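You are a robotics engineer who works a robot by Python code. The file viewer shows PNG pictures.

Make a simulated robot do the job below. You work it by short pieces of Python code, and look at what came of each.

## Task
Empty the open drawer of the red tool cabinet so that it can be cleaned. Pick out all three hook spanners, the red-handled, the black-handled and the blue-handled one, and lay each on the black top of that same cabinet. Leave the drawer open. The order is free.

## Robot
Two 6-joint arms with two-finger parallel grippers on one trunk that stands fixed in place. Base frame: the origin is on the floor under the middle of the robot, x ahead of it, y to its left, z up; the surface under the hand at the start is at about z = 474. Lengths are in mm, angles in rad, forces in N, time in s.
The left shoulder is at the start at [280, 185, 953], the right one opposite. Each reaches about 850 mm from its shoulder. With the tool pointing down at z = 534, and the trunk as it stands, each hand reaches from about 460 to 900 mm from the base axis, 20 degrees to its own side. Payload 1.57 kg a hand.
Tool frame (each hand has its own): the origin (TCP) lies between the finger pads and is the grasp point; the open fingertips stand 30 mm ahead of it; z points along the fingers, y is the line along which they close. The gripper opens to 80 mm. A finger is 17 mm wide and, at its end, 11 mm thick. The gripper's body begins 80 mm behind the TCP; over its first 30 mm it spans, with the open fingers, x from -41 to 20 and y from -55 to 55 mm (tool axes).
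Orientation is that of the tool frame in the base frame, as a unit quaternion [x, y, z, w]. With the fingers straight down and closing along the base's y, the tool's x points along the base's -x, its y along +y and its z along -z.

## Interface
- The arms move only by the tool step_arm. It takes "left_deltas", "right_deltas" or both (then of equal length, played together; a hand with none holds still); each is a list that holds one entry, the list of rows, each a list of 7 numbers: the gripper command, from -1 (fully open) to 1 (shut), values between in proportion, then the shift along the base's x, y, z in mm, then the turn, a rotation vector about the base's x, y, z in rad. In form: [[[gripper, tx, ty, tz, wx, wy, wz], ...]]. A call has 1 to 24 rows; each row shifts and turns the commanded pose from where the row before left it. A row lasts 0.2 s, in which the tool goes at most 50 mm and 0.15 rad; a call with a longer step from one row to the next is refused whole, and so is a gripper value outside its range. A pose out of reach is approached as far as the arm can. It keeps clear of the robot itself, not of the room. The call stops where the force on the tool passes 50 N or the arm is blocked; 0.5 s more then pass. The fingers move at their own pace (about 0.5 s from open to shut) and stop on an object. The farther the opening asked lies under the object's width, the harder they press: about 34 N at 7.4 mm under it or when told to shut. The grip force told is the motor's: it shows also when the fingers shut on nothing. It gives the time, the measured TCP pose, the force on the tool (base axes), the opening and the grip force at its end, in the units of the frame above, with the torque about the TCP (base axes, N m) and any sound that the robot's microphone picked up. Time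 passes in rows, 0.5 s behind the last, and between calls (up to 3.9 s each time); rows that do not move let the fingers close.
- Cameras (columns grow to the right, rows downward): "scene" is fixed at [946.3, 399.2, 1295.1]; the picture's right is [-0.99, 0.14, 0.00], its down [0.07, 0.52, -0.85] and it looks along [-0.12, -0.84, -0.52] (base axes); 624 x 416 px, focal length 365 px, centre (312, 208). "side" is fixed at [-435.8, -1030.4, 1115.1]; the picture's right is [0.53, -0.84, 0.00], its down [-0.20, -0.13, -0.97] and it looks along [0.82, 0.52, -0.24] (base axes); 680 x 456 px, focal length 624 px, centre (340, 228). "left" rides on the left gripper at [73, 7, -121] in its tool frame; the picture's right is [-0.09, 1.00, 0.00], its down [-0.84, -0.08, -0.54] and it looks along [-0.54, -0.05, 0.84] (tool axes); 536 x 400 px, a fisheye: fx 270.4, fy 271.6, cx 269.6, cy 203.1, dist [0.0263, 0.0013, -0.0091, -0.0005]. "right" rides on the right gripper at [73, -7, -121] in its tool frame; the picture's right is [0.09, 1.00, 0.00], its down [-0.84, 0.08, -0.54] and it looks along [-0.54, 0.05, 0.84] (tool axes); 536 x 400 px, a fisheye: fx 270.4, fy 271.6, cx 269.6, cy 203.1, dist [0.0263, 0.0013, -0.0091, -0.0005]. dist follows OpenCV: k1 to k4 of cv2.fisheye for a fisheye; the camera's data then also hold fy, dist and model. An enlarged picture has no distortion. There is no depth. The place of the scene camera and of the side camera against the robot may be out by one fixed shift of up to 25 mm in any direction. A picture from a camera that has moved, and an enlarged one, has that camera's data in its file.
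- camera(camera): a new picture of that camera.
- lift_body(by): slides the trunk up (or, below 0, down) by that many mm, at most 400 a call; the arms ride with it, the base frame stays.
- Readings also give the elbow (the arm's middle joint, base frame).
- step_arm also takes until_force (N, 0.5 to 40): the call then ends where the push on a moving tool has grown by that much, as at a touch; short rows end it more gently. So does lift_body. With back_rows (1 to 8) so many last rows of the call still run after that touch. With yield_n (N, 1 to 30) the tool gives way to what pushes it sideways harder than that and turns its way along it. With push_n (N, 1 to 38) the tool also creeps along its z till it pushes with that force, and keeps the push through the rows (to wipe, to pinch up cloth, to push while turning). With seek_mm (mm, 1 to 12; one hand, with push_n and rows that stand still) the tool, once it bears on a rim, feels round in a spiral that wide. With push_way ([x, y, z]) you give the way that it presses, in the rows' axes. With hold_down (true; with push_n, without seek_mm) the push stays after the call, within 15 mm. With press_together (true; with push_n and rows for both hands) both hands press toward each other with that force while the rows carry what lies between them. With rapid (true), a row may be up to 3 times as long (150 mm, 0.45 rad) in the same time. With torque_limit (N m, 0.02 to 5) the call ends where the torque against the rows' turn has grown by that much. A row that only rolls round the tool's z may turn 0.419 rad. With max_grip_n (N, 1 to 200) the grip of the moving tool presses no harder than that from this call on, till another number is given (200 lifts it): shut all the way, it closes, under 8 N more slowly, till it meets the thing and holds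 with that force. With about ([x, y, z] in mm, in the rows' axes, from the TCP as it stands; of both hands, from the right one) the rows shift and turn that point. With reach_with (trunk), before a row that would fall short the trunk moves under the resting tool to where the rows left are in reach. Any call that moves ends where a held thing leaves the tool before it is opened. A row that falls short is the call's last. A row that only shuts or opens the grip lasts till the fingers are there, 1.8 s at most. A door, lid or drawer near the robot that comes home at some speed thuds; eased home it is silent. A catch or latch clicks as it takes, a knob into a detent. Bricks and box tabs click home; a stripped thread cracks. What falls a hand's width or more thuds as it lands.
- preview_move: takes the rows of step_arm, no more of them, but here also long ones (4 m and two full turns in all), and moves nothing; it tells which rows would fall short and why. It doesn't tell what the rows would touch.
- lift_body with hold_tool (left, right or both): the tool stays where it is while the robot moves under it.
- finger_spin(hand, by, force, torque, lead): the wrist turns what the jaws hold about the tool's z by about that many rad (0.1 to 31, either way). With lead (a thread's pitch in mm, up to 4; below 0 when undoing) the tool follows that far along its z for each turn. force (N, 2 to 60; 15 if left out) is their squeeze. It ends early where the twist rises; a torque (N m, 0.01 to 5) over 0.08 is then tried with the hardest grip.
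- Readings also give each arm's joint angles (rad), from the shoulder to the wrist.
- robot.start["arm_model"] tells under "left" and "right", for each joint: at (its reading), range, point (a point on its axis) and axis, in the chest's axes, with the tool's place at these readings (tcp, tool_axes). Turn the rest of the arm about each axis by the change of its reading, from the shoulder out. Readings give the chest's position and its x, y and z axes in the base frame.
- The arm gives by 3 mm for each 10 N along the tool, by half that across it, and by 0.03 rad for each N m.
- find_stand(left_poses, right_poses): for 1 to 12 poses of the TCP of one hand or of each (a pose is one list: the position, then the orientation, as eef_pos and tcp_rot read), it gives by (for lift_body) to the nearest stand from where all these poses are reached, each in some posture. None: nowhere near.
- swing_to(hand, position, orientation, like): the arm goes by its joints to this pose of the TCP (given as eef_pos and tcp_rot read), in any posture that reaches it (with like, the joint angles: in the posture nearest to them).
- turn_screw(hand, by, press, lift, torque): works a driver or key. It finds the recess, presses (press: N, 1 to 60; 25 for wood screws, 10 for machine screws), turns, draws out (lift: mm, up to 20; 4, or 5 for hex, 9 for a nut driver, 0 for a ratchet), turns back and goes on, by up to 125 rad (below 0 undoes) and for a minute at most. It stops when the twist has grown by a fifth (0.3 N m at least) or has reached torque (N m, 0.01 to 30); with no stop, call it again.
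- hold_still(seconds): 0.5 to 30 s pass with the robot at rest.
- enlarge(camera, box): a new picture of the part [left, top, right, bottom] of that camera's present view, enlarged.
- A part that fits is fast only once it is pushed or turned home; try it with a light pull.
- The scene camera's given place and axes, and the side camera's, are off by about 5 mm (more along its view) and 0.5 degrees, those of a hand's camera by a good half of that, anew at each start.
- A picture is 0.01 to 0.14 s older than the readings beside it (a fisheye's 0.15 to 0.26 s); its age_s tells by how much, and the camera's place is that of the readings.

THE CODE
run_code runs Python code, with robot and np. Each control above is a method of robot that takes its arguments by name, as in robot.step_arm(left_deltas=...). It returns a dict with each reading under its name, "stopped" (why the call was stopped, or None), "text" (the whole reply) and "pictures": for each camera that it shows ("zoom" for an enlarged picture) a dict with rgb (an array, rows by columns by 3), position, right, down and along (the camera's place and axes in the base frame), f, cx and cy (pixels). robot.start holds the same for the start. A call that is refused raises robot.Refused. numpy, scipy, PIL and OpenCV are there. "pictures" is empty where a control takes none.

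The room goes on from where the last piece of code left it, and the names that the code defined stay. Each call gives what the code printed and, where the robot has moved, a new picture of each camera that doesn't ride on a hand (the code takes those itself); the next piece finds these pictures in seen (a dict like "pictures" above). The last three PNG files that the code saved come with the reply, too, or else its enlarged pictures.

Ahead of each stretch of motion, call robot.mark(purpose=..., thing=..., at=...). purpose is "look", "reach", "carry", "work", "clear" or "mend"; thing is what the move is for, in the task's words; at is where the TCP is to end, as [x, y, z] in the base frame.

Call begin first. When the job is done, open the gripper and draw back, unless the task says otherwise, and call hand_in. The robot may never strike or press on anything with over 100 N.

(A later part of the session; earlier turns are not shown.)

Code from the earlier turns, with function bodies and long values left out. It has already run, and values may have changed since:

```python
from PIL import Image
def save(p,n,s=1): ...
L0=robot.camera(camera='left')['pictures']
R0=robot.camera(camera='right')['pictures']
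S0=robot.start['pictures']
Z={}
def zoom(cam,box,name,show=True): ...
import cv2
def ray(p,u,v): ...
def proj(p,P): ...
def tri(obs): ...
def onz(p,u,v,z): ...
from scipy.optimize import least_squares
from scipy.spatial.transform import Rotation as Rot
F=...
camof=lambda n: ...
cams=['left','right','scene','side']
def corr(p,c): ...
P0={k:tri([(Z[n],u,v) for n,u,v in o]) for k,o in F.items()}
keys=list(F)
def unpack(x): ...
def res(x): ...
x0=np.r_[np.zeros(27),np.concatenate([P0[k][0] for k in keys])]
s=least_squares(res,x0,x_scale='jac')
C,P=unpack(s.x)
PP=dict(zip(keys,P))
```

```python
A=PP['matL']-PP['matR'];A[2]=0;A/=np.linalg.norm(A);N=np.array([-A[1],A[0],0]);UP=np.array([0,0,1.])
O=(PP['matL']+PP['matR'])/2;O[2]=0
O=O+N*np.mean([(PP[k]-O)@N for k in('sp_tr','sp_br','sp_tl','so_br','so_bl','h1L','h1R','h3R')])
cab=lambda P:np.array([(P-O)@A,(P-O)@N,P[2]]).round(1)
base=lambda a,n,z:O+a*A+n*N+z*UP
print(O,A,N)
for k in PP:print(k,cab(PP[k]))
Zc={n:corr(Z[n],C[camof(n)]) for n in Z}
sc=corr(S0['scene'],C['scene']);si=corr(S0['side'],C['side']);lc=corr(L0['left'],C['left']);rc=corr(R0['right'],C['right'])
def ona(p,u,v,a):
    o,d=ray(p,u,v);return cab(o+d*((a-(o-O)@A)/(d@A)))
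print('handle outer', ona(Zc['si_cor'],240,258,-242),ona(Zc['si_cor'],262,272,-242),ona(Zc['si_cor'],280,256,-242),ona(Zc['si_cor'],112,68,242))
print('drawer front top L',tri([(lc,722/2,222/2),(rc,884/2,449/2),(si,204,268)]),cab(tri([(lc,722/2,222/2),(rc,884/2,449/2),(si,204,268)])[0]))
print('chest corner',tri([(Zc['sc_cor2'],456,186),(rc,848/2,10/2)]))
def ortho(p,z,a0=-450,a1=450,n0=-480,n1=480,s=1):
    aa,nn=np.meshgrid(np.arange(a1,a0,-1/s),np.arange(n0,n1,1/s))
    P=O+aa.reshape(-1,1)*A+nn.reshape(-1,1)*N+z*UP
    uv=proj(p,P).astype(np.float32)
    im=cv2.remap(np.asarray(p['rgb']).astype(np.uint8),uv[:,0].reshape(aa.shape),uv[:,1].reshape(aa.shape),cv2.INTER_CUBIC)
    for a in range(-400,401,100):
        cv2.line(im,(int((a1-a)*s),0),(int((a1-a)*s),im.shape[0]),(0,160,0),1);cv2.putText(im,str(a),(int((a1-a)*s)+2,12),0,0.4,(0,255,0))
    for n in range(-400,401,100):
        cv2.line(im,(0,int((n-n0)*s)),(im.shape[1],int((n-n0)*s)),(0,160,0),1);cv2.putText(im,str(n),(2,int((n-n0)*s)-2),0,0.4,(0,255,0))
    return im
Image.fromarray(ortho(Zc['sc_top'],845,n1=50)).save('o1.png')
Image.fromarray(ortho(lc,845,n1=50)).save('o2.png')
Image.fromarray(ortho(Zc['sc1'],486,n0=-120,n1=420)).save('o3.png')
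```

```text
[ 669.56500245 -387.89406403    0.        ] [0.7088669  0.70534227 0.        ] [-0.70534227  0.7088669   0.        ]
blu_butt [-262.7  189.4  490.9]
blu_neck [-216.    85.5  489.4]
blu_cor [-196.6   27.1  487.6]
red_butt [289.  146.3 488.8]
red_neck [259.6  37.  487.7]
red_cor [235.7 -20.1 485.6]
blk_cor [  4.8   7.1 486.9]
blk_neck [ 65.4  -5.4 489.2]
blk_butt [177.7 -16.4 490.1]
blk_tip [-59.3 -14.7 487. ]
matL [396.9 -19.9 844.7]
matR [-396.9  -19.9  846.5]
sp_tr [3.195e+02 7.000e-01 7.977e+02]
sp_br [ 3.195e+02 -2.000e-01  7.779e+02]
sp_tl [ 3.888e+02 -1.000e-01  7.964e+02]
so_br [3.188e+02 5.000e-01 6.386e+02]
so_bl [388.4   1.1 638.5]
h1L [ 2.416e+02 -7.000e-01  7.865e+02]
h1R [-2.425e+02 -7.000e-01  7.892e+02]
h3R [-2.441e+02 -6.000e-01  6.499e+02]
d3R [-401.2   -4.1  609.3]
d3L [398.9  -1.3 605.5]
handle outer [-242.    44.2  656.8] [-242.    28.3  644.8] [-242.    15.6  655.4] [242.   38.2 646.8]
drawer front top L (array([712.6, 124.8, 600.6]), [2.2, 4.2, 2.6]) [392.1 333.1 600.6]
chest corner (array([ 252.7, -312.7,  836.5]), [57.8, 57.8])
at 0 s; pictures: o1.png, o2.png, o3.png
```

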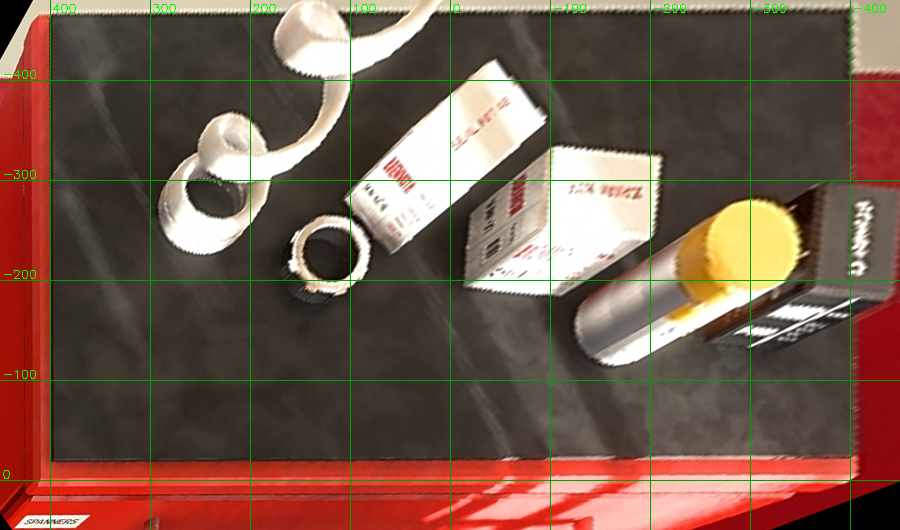

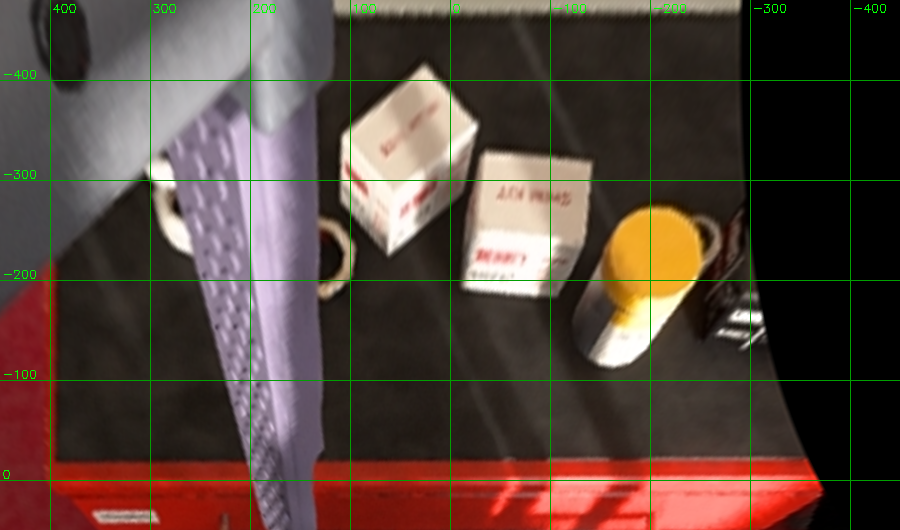

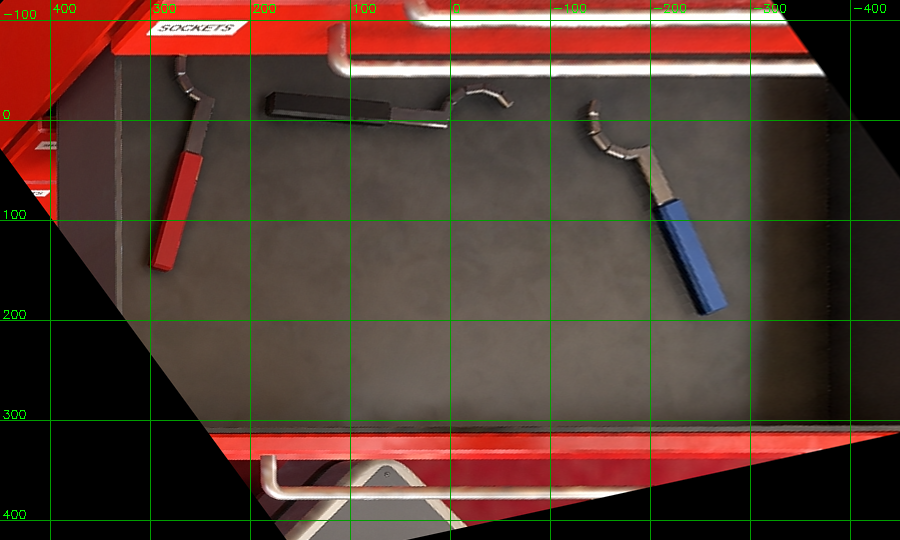

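```python
from scipy.interpolate import CubicSpline, PchipInterpolator
from scipy.spatial.transform import Slerp, RotationSpline
AM=robot.start['arm_model']; last=robot.start
def fk(h,q,chest=None):
    m=AM[h]; chest=np.array(last['chest position'] if chest is None else chest,float)
    R=np.eye(3);t=np.zeros(3);pts=[];Rs=[]
    for i in range(7):
        p=np.array(m['point'][i]);ax=np.array(m['axis'][i]);pts.append(R@p+t+chest)
        if np.linalg.norm(ax)>0:
            Ri=Rot.from_rotvec(ax/np.linalg.norm(ax)*(q[i]-m['at'][i])).as_matrix()
            t=R@(p-Ri@p)+t;R=R@Ri
        Rs.append(R)
    return R@np.array(m['tcp'])+t+chest,R@np.array(m['tool_axes']).T,np.array(pts),Rs
IDX=[0,1,3,4,5,6]
def ik(h,P,R,q0,chest=None):
    def f(x):
        q=np.zeros(7);q[IDX]=x;p,r,_,_=fk(h,q,chest)
        return np.r_[p-P,200*Rot.from_matrix(r@R.T).as_rotvec()]
    rg=np.array(AM[h]['range'])[IDX]
    s=least_squares(f,np.clip(np.array(q0)[IDX],rg[:,0]+1e-4,rg[:,1]-1e-4),bounds=(rg[:,0],rg[:,1]))
    q=np.zeros(7);q[IDX]=s.x;return q,np.linalg.norm(s.fun)
def toolR(xdeg,pitch=0,roll=0):
    # xdeg: heading of tool x in cabinet axes (0:+a, 90:+n); pitch>0 leans the body toward tool x
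    x=np.cos(np.radians(xdeg))*A+np.sin(np.radians(xdeg))*N;z=-UP;y=np.cross(z,x)
    R=np.stack([x,y,z],1)
    return R@Rot.from_euler('x',roll,degrees=True).as_matrix()@Rot.from_euler('y',-pitch,degrees=True).as_matrix()
def pose(h): return np.array(last[h+'_eef_pos'],float),Rot.from_quat(last[h+'_tcp_rot']).as_matrix()
gcmd=lambda mm:float(np.clip(1-mm/40,-1,1))
def plan(ways,vmax=42,wmax=0.125,blend=35,ein=True,eout=True):
    # ways: list of (P,R,opening); rounded polyline, eased speed -> list of poses a row
    Ps=np.array([w[0] for w in ways],float);Rs=Rot.from_matrix([w[1] for w in ways]);G=np.array([w[2] for w in ways],float)
    d=[max(np.linalg.norm(Ps[i+1]-Ps[i]),(Rs[i+1]*Rs[i].inv()).magnitude()*vmax/wmax,1e-3) for i in range(len(ways)-1)]
    s=np.r_[0,np.cumsum(d)];M=max(int(s[-1]*2),20);ss=np.linspace(0,s[-1],M)
    Q=Slerp(s,Rs)(np.clip(ss,0,s[-1])).as_quat()
    for i in range(1,M):
        if Q[i]@Q[i-1]<0:Q[i]*=-1
    X=np.c_[np.stack([np.interp(ss,s,Ps[:,k]) for k in range(3)],1),Q,np.interp(ss,s,G)]
    k=min(int(blend/(ss[1]-ss[0])),M-2)
    if len(ways)>2 and k>0:
        Xp=np.r_[2*X[0]-X[k:0:-1],X,2*X[-1]-X[-2:-k-2:-1]];w=np.hanning(2*k+1);w/=w.sum()
        X=np.stack([np.convolve(Xp[:,j],w,'valid') for j in range(8)],1)
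    n=1
    while True:
        v=np.ones(n)
        for i in range(n):
            if ein:v[i]=min(v[i],(i+0.7)/2.5)
            if eout:v[i]=min(v[i],(n-1-i+0.6)/3)
        if v.sum()*vmax>=s[-1]:break
        n+=1
    u=np.cumsum(v)/v.sum()*s[-1]
    Y=np.stack([np.interp(u,ss,X[:,j]) for j in range(8)],1)
    return [ways[0]]+[(y[:3],Rot.from_quat(y[3:7]).as_matrix(),y[7]) for y in Y]
def rows(path):
    return [[gcmd(b[2])]+[float(x) for x in (b[0]-a[0])]+[float(x) for x in Rot.from_matrix(b[1]@a[1].T).as_rotvec()] for a,b in zip(path[:-1],path[1:])]
def show(h,path,q=None):
    q=np.array(last[h+'_joint angles']) if q is None else q
    for P,R,g in path:
        q,e=ik(h,P,R,q);_,_,pts,_=fk(h,q)
        print(cab(P),'g%.0f'%g,q[IDX].round(2),'e%.1f'%e,'wr',cab(pts[5]).round(),'el',cab(pts[3]).round())
    return q
def go(h,path,**kw):
    global last
    r=robot.step_arm(**{h+'_deltas':[rows(path)]},**kw);last=r
    print('stopped',r['stopped'],'t',r['t'],'cab',cab(pose(h)[0]),'aim',cab(path[-1][0]),'F',r[h+'_wrist_force'],'T',r[h+'_ft_torque'],'open',r[h+'_opening'],r[h+'_grasp_force'])
    return r
print(fk('right',last['right_joint angles'])[:2])
b,nk=cab(PP['blu_butt']),cab(PP['blu_neck']);d=(b-nk)[:2];d/=np.linalg.norm(d);hd=np.degrees(np.arctan2(d[1],d[0]));print(hd)
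Rb=toolR(hd,10);tip=base(*(nk[:2]+20*d),478);Gb=tip-30*Rb[:,2]
pre=Gb-70*Rb[:,2]
path=plan([(*pose('right'),80),(pre,Rb,52)])
q=show('right',path);show('right',[(Gb,Rb,50)],q)
print(robot.preview_move(right_deltas=[rows(path+[(Gb,Rb,52)])])['text'])
```

```text
(array([ 371.34588826, -468.01687542, 1070.72823059]), array([[-1.00000000e+00, -4.28329115e-08, -1.89011758e-05],
       [-4.95802184e-08,  9.99999981e-01,  3.56978434e-04],
       [ 1.89011584e-05,  3.56978435e-04, -9.99999981e-01]]))
114.2025180220363
[-267.6  153.4 1074.3] g80 [ 1.26 -0.1   1.73 -0.    1.5  -1.26] e0.0 wr [-267.  153. 1299.] el [-135.  415. 1284.]
[-266.8  152.6 1063.2] g79 [ 1.25 -0.1   1.77  0.    1.46 -1.25] e0.0 wr [-267.  153. 1288.] el [-135.  415. 1284.]
[-264.8  150.8 1036.3] g78 [ 1.25 -0.1   1.86  0.01  1.37 -1.23] e0.0 wr [-266.  153. 1261.] el [-135.  415. 1284.]
[-261.9  148.1  996.6] g76 [ 1.25 -0.08  1.98  0.02  1.22 -1.2 ] e0.0 wr [-265.  153. 1222.] el [-138.  410. 1284.]
[-259.   145.4  957. ] g73 [ 1.24 -0.05  2.09  0.04  1.08 -1.18] e0.0 wr [-264.  153. 1182.] el [-142.  400. 1283.]
[-256.1  142.7  917.3] g71 [ 1.24  0.    2.18  0.06  0.93 -1.16] e0.0 wr [-262.  153. 1142.] el [-150.  385. 1282.]
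[-253.3  140.   877.7] g69 [ 1.24  0.07  2.26  0.08  0.77 -1.15] e0.0 wr [-261.  153. 1102.] el [-159.  365. 1278.]
[-250.4  137.3  838.1] g67 [ 1.23  0.16  2.33  0.12  0.61 -1.15] e0.0 wr [-260.  153. 1062.] el [-171.  339. 1272.]
[-247.5  134.7  798.4] g64 [ 1.23  0.27  2.37  0.18  0.45 -1.18] e0.0 wr [-258.  154. 1022.] el [-185.  309. 1261.]
[-244.6  132.   758.8] g62 [ 1.22  0.39  2.4   0.3   0.3  -1.28] e0.0 wr [-256.  154.  982.] el [-200.  275. 1244.]
[-241.7  129.3  719.2] g60 [ 1.22  0.52  2.41  0.63  0.17 -1.58] e0.0 wr [-254.  154.  942.] el [-215.  241. 1220.]
[-238.8  126.6  679.5] g58 [ 1.21  0.66  2.4   1.63  0.11 -2.55] e0.0 wr [-253.  154.  902.] el [-228.  208. 1190.]
[-235.9  123.9  639.9] g56 [ 1.21  0.8   2.34  2.11  0.14 -3.  ] e5.9 wr [-255.  148.  864.] el [-241.  180. 1156.]
[-233.4  121.6  605.5] g54 [ 1.22  0.92  2.26  2.13  0.17 -3.  ] e13.9 wr [-260.  140.  831.] el [-251.  161. 1124.]
[-231.9  120.1  584.4] g52 [ 1.22  0.99  2.21  2.14  0.18 -3.  ] e18.0 wr [-262.  136.  810.] el [-256.  150. 1103.]
[-231.3  119.6  576.5] g52 [ 1.22  1.02  2.2   2.15  0.19 -3.  ] e19.3 wr [-263.  134.  802.] el [-258.  147. 1095.]
[-226.3  108.5  507.5] g50 [ 1.19  1.24  2.    2.17  0.2  -3.  ] e24.5 wr [-262.  117.  731.] el [-260.  122. 1025.]
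right hand would fall short: row 12, 13, 14, 15, 16 (row 12: joint 6 at its end (1 is at the shoulder); short by 11.0 mm and 0.017 rad; another posture of the arm reaches the last pose; with reach_with the robot looks for a place from which the rows are in reach)
at 0 s; pictures: scene, side
```

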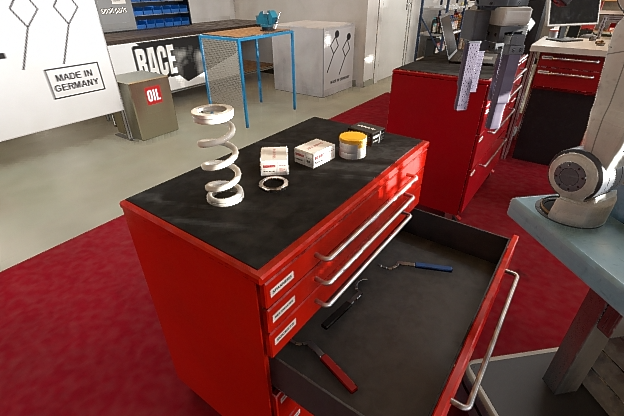

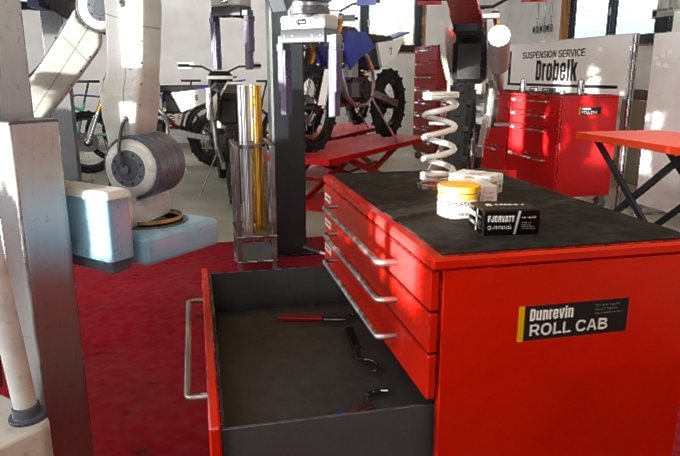

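```python
SH=np.array([279.9,-185.4,0])
def Rrad(P,lam,hdg):
    r=(P-SH)*[1,1,0];r/=np.linalg.norm(r)
    return Rot.from_rotvec(np.cross(-UP,r)*np.radians(lam)).as_matrix()@toolR(hdg)
def inplane(path):
    out=[path[0]]
    for P,R,g in path[1:]:
        r=(P-SH)*[1,1,0];r/=np.linalg.norm(r);t=np.cross(UP,r);z=R[:,2];z2=z-(z@t)*t;z2/=np.linalg.norm(z2)
        out.append((P,Rot.from_rotvec(np.cross(z,z2)).as_matrix()@R,g))
    return out
tip=base(*(nk[:2]+27*d),478);Rb=Rrad(tip,7,hd);Gb=tip-30*Rb[:,2]
pre=Gb-70*Rb[:,2]
path=inplane(plan([(*pose('right'),80),(pre,Rb,46)]))
q=show('right',path);show('right',[(Gb,Rb,46)],q)
print(robot.preview_move(right_deltas=[rows(path+[(Gb,Rb,46)])])['text'])
```

```text
[-267.6  153.4 1074.3] g80 [ 1.26 -0.1   1.73 -0.    1.5  -1.26] e0.0 wr [-267.  153. 1299.] el [-135.  415. 1284.]
[-266.6  152.7 1063.2] g79 [ 1.25 -0.1   1.77 -0.    1.46 -1.24] e0.0 wr [-266.  153. 1288.] el [-135.  416. 1284.]
[-264.2  151.  1036.3] g77 [ 1.24 -0.1   1.87 -0.    1.37 -1.22] e0.0 wr [-263.  153. 1261.] el [-135.  416. 1284.]
[-260.7  148.5  996.7] g75 [ 1.23 -0.08  1.99 -0.    1.22 -1.17] e0.0 wr [-259.  152. 1222.] el [-137.  412. 1284.]
[-257.2  145.9  957.2] g72 [ 1.21 -0.05  2.1  -0.    1.07 -1.13] e0.0 wr [-255.  152. 1182.] el [-141.  402. 1283.]
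[-253.7  143.4  917.6] g69 [ 1.2  -0.01  2.19 -0.    0.92 -1.09] e0.0 wr [-250.  151. 1142.] el [-147.  388. 1282.]
[-250.2  140.9  878. ] g67 [ 1.19  0.06  2.27 -0.    0.76 -1.04] e0.0 wr [-246.  151. 1103.] el [-155.  367. 1279.]
[-246.7  138.4  838.4] g64 [ 1.17  0.15  2.34 -0.    0.6  -1.  ] e0.0 wr [-242.  150. 1063.] el [-165.  341. 1273.]
[-243.2  135.9  798.9] g61 [ 1.16  0.26  2.39 -0.    0.43 -0.96] e0.0 wr [-238.  150. 1023.] el [-176.  309. 1262.]
[-239.7  133.4  759.3] g58 [ 1.14  0.38  2.42 -0.    0.27 -0.91] e0.0 wr [-234.  150.  984.] el [-187.  274. 1246.]
[-236.2  130.8  719.7] g56 [ 1.13  0.51  2.43  0.    0.12 -0.87] e0.0 wr [-230.  149.  944.] el [-198.  238. 1222.]
[-232.6  128.3  680.1] g53 [ 1.12  0.65  2.41 -0.   -0.02 -0.83] e0.0 wr [-226.  149.  904.] el [-207.  202. 1192.]
[-229.1  125.8  640.6] g50 [ 1.1   0.8   2.38 -0.   -0.15 -0.79] e0.0 wr [-222.  148.  864.] el [-214.  171. 1157.]
[-226.1  123.6  606.3] g48 [ 1.09  0.92  2.34 -0.   -0.24 -0.75] e0.0 wr [-218.  148.  830.] el [-218.  148. 1123.]
[-224.2  122.3  585.2] g47 [ 1.09  1.    2.31 -0.   -0.28 -0.73] e0.0 wr [-216.  148.  808.] el [-220.  136. 1102.]
[-223.5  121.8  577.3] g46 [ 1.08  1.02  2.3  -0.   -0.3  -0.72] e0.0 wr [-216.  148.  801.] el [-220.  132. 1094.]
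[-226.   113.6  507.8] g46 [ 1.08  1.25  2.12 -0.   -0.35 -0.72] e0.0 wr [-218.  140.  731.] el [-227.  109. 1023.]
every row is in reach
at 0 s; pictures: scene, side
```

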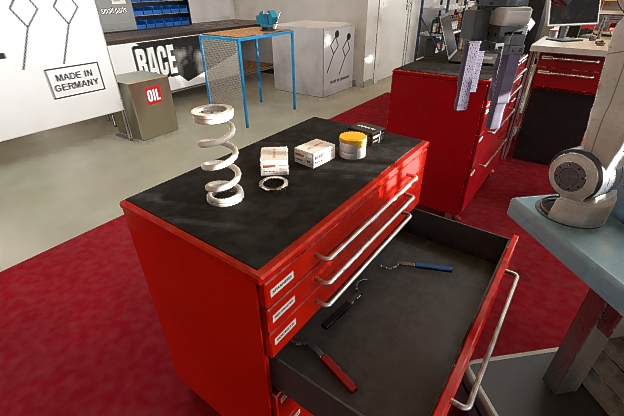

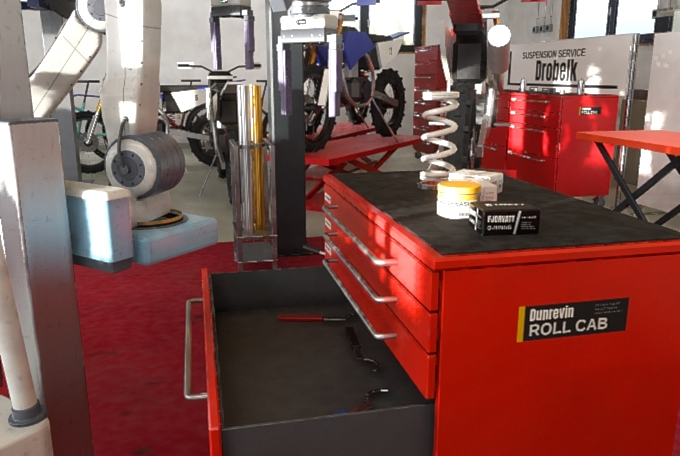

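```python
robot.mark(purpose='reach',thing='blue-handled hook spanner',at=[float(x) for x in Gb])
r=go('right',path);print(r['text']);cmd=path[-1]
R1=robot.camera(camera='right')['pictures']['right'];save(R1,'r1.png',2)
zoom('side',[150,100,450,440],'si_w1')
zoom('scene',[380,40,520,290],'sc_w1')
```

```text
stopped None t 4.3 cab [-224.4  123.2  575.8] aim [-223.5  121.8  577.3] F [0.0, 0.4, 0.3] T [0.02, -0.03, -0.02] open 47.0 0.0
t: 4.3
left_eef_pos: [617.7, -94.0, 1146.4]
left_tcp_rot: [-0.001, 1.0, 0.0, 0.0]
left_wrist_force: [0.4, -0.8, 0.4]
left_ft_torque: [-0.01, 0.02, -0.03]
left_opening: 79.9
left_grasp_force: 0.2
left_joint angles: [-0.693, 0.463, 0.0, 0.742, 0.0, 1.936, 0.693]
left_elbow: [416.3, 68.9, 1229.8]
right_eef_pos: [423.6, -458.8, 575.8]
right_tcp_rot: [0.181, 0.982, -0.05, 0.038]
right_wrist_force: [0.0, 0.4, 0.3]
right_ft_torque: [0.02, -0.03, -0.02]
right_opening: 47.0
right_grasp_force: 0.0
right_joint angles: [1.086, 1.04, 0.0, 2.29, 0.002, -0.316, -0.724]
right_elbow: [421.5, -450.2, 1087.2]
right joints allow a turn about the tool's z of: [3.665, -2.269]
trunk travel left (down, up): [-548.0, 442.0]
chest position: [280.0, -0.5, 957.0]
chest axes: [[1.0, 0.0, -0.0001], [0.0, 1.0, 0.0001], [0.0001, -0.0001, 1.0]]
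si_w1 (456, 680, 3) {'position': array([ -435.8, -1030.4,  1115.1]), 'right': array([ 0.5348, -0.845 ,  0.    ]), 'down': array([-0.2   , -0.1266, -0.9716]), 'along': array([ 0.821 ,  0.5196, -0.2367]), 'f': 836.2, 'cx': 393.6, 'cy': 171.7, 'age_s': 0.044}
sc_w1 (416, 624, 3) {'position': array([ 946.3,  399.2, 1295.1]), 'right': array([-0.9897,  0.1435,  0.    ]), 'down': array([ 0.075 ,  0.5172, -0.8526]), 'along': array([-0.1223, -0.8438, -0.5226]), 'f': 607.7, 'cx': 104.8, 'cy': 279.6, 'age_s': 0.026}
at 4 s; pictures: scene, side, r1.png, si_w1.png, sc_w1.png
```

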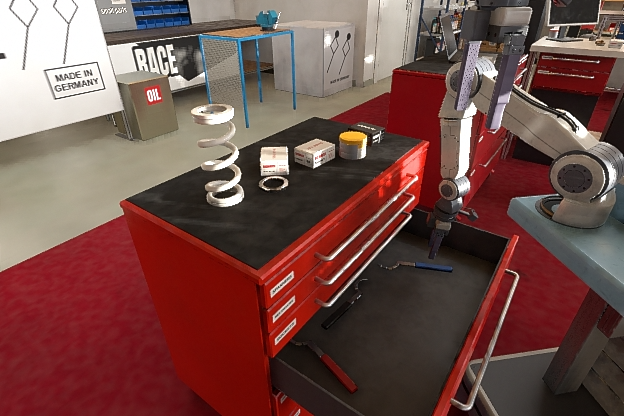

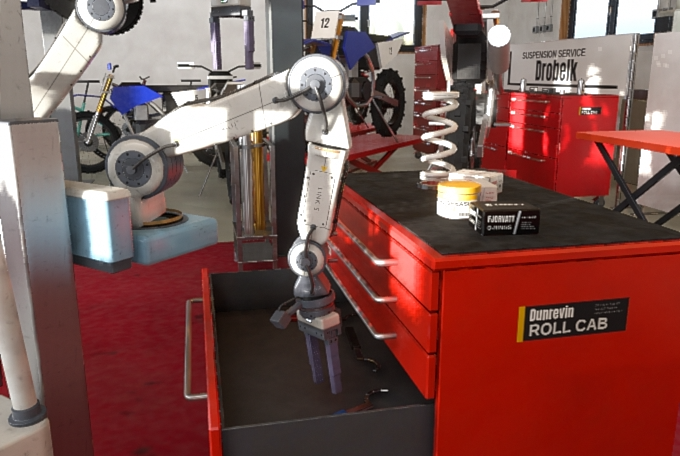

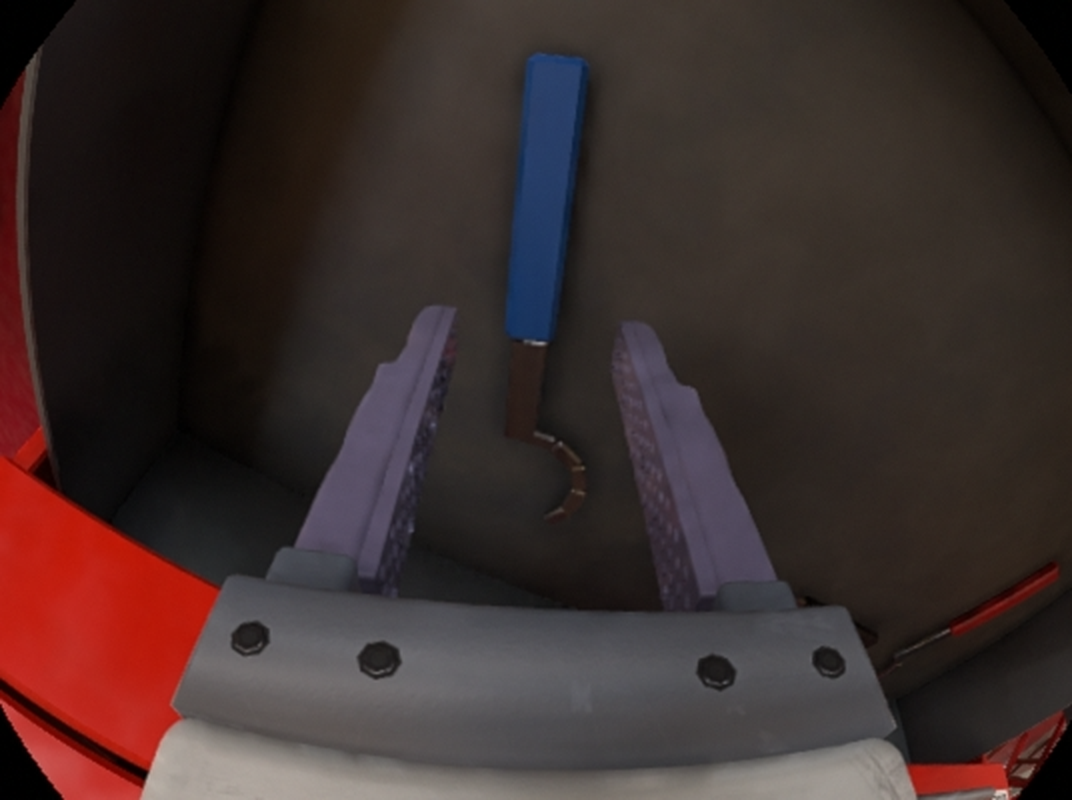

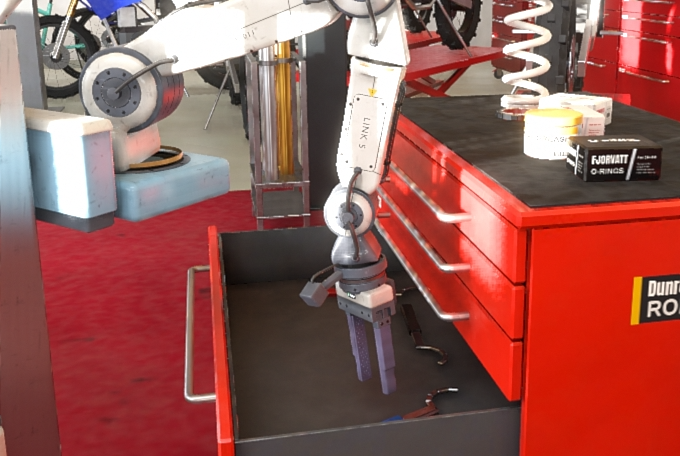

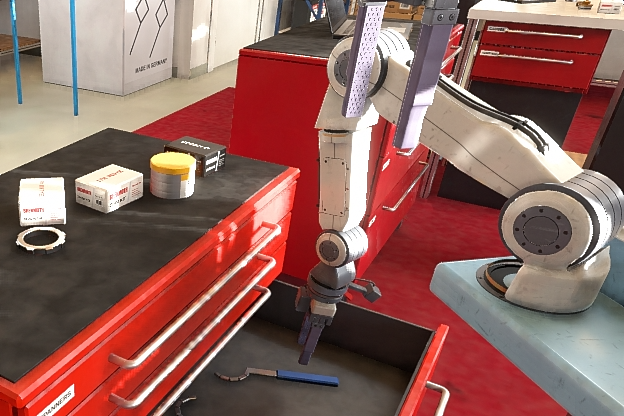

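```python
zoom('right',[200,15,340,275],'r_blu1')
zoom('side',[255,215,385,405],'si_w2')
zoom('scene',[410,165,490,275],'sc_w2')
for k,uv in (('blu_butt',(558/2,60/2)),('blu_neck',(530/2,337/2)),('blu_cor',(505/2,436/2))):
    P,e=tri([(R1,*uv)]+[(Zc[n],u,v) for n,u,v in F[k]]);print(k,cab(P),e,cab(onz(R1,*uv,PP[k][2])),cab(PP[k]))
```

```text
r_blu1 (536, 536, 3) {'position': array([ 347.4, -427.2,  689.8]), 'right': array([ 0.2693,  0.9588, -0.0908]), 'down': array([ 0.7766, -0.1604,  0.6092]), 'along': array([ 0.5696, -0.2346, -0.7878]), 'f': 480.9, 'cx': 266.9, 'cy': 402.8, 'age_s': 0.221}
si_w2 (456, 680, 3) {'position': array([ -435.8, -1030.4,  1115.1]), 'right': array([ 0.5348, -0.845 ,  0.    ]), 'down': array([-0.2   , -0.1266, -0.9716]), 'along': array([ 0.821 ,  0.5196, -0.2367]), 'f': 1496.3, 'cx': 388.0, 'cy': 31.2, 'age_s': 0.044}
sc_w2 (416, 624, 3) {'position': array([ 946.3,  399.2, 1295.1]), 'right': array([-0.9897,  0.1435,  0.    ]), 'down': array([ 0.075 ,  0.5172, -0.8526]), 'along': array([-0.1223, -0.8438, -0.5226]), 'f': 1381.1, 'cx': -209.9, 'cy': 162.6, 'age_s': 0.026}
blu_butt [-263.1  189.4  490.5] [0.7, 1.7, 0.1, 1.0] [-263.6  189.   490.9] [-262.7  189.4  490.9]
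blu_neck [-216.6   85.3  489. ] [0.7, 0.3, 0.8, 0.2] [-217.3   85.4  489.4] [-216.    85.5  489.4]
blu_cor [-197.5   26.8  487.1] [2.3, 0.7, 1.2, 0.3, 0.9] [-200.1   27.7  487.6] [-196.6   27.1  487.6]
at 4 s; pictures: r_blu1.png, si_w2.png, sc_w2.png
```

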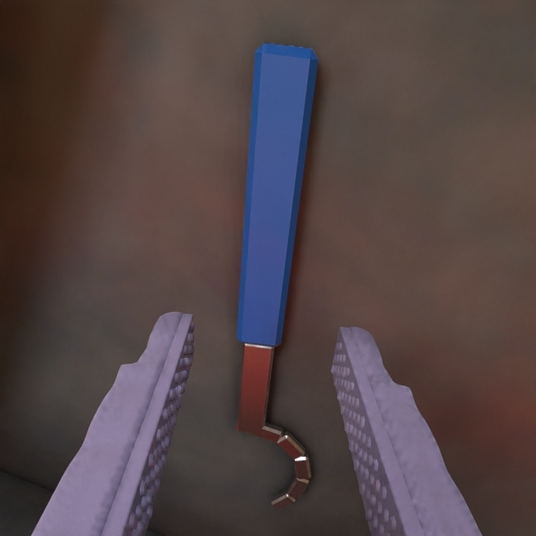

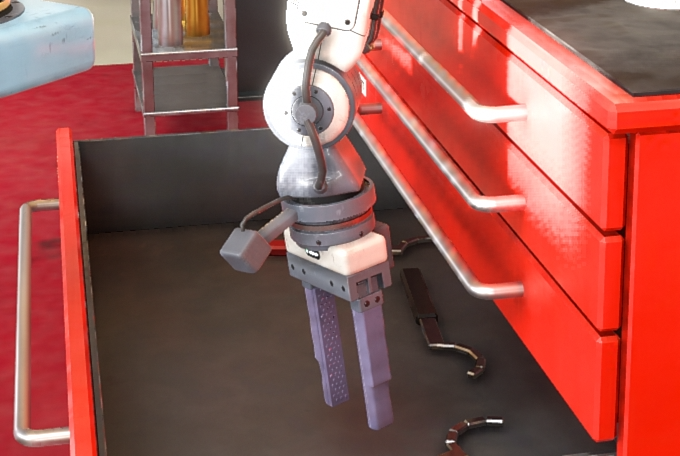

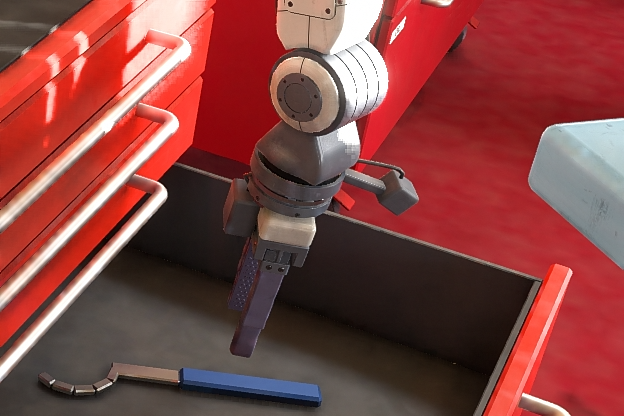

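```python
Gb=Gb+[0,0,1.5]
path=inplane(plan([cmd,(Gb,Rb,36)],vmax=30))
Rb=path[-1][1]
path+= [(Gb,Rb,36),(Gb,Rb,0),(Gb,Rb,0)]
r=go('right',path);cmd=path[-1];print(r['right_joint angles'],r['right_tcp_rot'],Rot.from_matrix(Rb).as_quat())
R2=robot.camera(camera='right')['pictures']['right'];save(R2,'r2.png',2)
zoom('scene',[370,225,475,295],'sc_g')
```

```text
stopped None t 6.5 cab [-226.   115.1  509.5] aim [-226.   113.6  509.3] F [-0.3, -0.7, 0.6] T [0.0, 0.02, 0.01] open 0.0 26.3
[1.084, 1.26, 0.0, 2.117, 0.002, -0.36, -0.723] [0.181, 0.982, -0.049, 0.038] [ 0.18138412  0.9815156  -0.04782737  0.03794031]
sc_g (416, 624, 3) {'position': array([ 946.3,  399.2, 1295.1]), 'right': array([-0.9897,  0.1435,  0.    ]), 'down': array([ 0.075 ,  0.5172, -0.8526]), 'along': array([-0.1223, -0.8438, -0.5226]), 'f': 2170.2, 'cx': -344.7, 'cy': -101.0, 'age_s': 0.034}
at 7 s; pictures: scene, side, r2.png, sc_g.png
```

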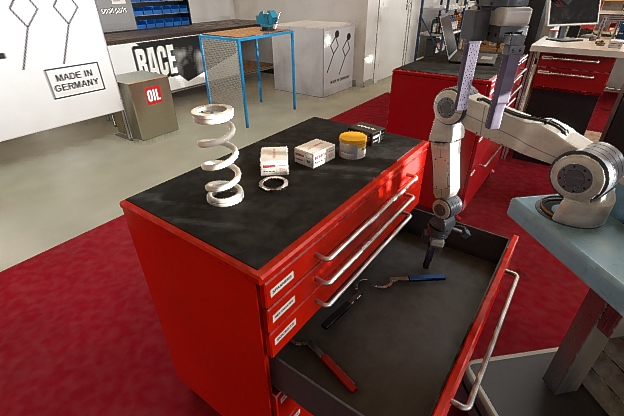

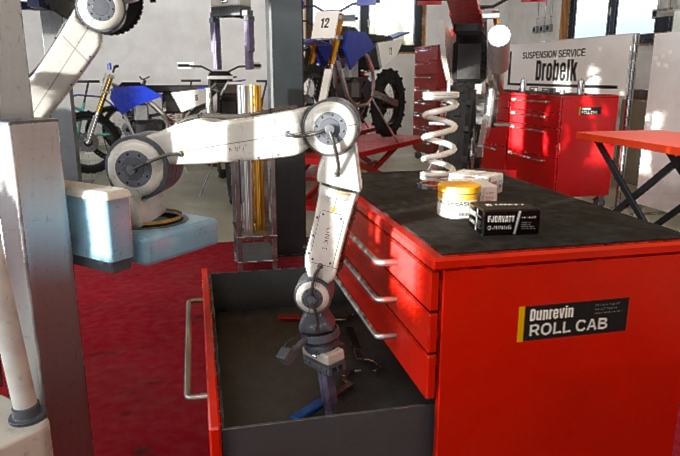

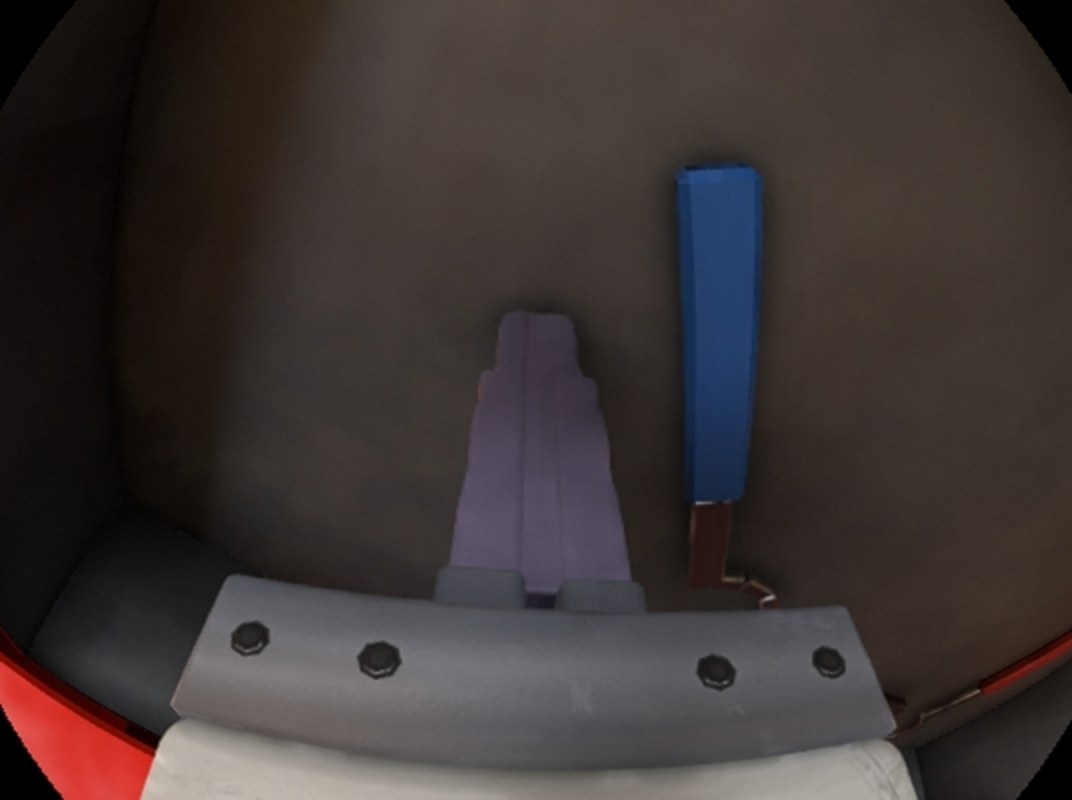

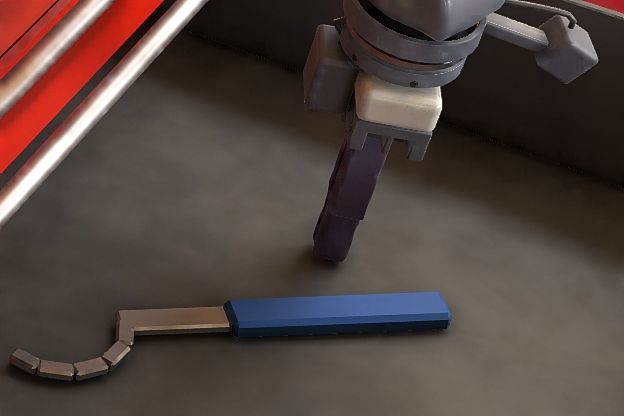

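```python
print(r['text'])
zoom('right',[230,70,400,310],'r_blu2')
zoom('side',[280,360,390,430],'si_g')
P,R=pose('right')
def overlay(p,pts,name,s=2):
    im=cv2.resize(np.asarray(p['rgb']).astype(np.uint8),None,fx=s,fy=s,interpolation=cv2.INTER_CUBIC)
    im=(255*(im/255.)**0.65).astype(np.uint8)
    for u,v in proj(p,pts): cv2.circle(im,(int(u*s),int(v*s)),2,(0,255,0),-1)
    Image.fromarray(im).save(name)
pts=[P+R@[x,y,30] for x in(-8.5,8.5) for y in(-11,0,11)]
overlay(corr(Z['sc_g'],C['scene']),pts,'a.png');overlay(corr(Z['si_g'],C['side']),pts,'b.png');overlay(Z['r_blu2'],pts,'c.png')
```

```text
t: 6.5
left_eef_pos: [617.7, -94.0, 1146.5]
left_tcp_rot: [-0.001, 1.0, 0.0, 0.0]
left_wrist_force: [-0.2, 0.2, -0.5]
left_mean force: [-0.18, 0.19, -0.07]
left_ft_torque: [0.01, -0.03, 0.0]
left_opening: 79.9
left_grasp_force: 0.1
left_joint angles: [-0.693, 0.463, 0.0, 0.742, 0.0, 1.936, 0.693]
left_elbow: [416.3, 68.9, 1229.8]
right_eef_pos: [428.2, -465.7, 509.5]
right_tcp_rot: [0.181, 0.982, -0.049, 0.038]
right_wrist_force: [-0.3, -0.7, 0.6]
right_mean force: [0.04, 0.08, -0.15]
right_ft_torque: [0.0, 0.02, 0.01]
right_opening: 0.0
right_grasp_force: 26.3
right_joint angles: [1.084, 1.26, 0.0, 2.117, 0.002, -0.36, -0.723]
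right_elbow: [430.4, -472.7, 1022.5]
right joints allow a turn about the tool's z of: [3.665, -2.269]
trunk travel left (down, up): [-548.0, 442.0]
chest position: [280.0, -0.5, 957.0]
chest axes: [[1.0, 0.0, -0.0001], [0.0, 1.0, 0.0001], [0.0001, -0.0001, 1.0]]
r_blu2 (536, 536, 3) {'position': array([ 350.5, -434.3,  623.3]), 'right': array([ 0.2713,  0.9583, -0.0904]), 'down': array([ 0.7768, -0.1626,  0.6084]), 'along': array([ 0.5683, -0.2352, -0.7885]), 'f': 523.3, 'cx': 161.2, 'cy': 301.2, 'age_s': 0.229}
si_g (456, 680, 3) {'position': array([ -435.8, -1030.4,  1115.1]), 'right': array([ 0.5348, -0.845 ,  0.    ]), 'down': array([-0.2   , -0.1266, -0.9716]), 'along': array([ 0.821 ,  0.5196, -0.2367]), 'f': 3854.2, 'cx': 370.9, 'cy': -804.4, 'age_s': 0.052}
at 7 s; pictures: a.png, b.png, c.png
```

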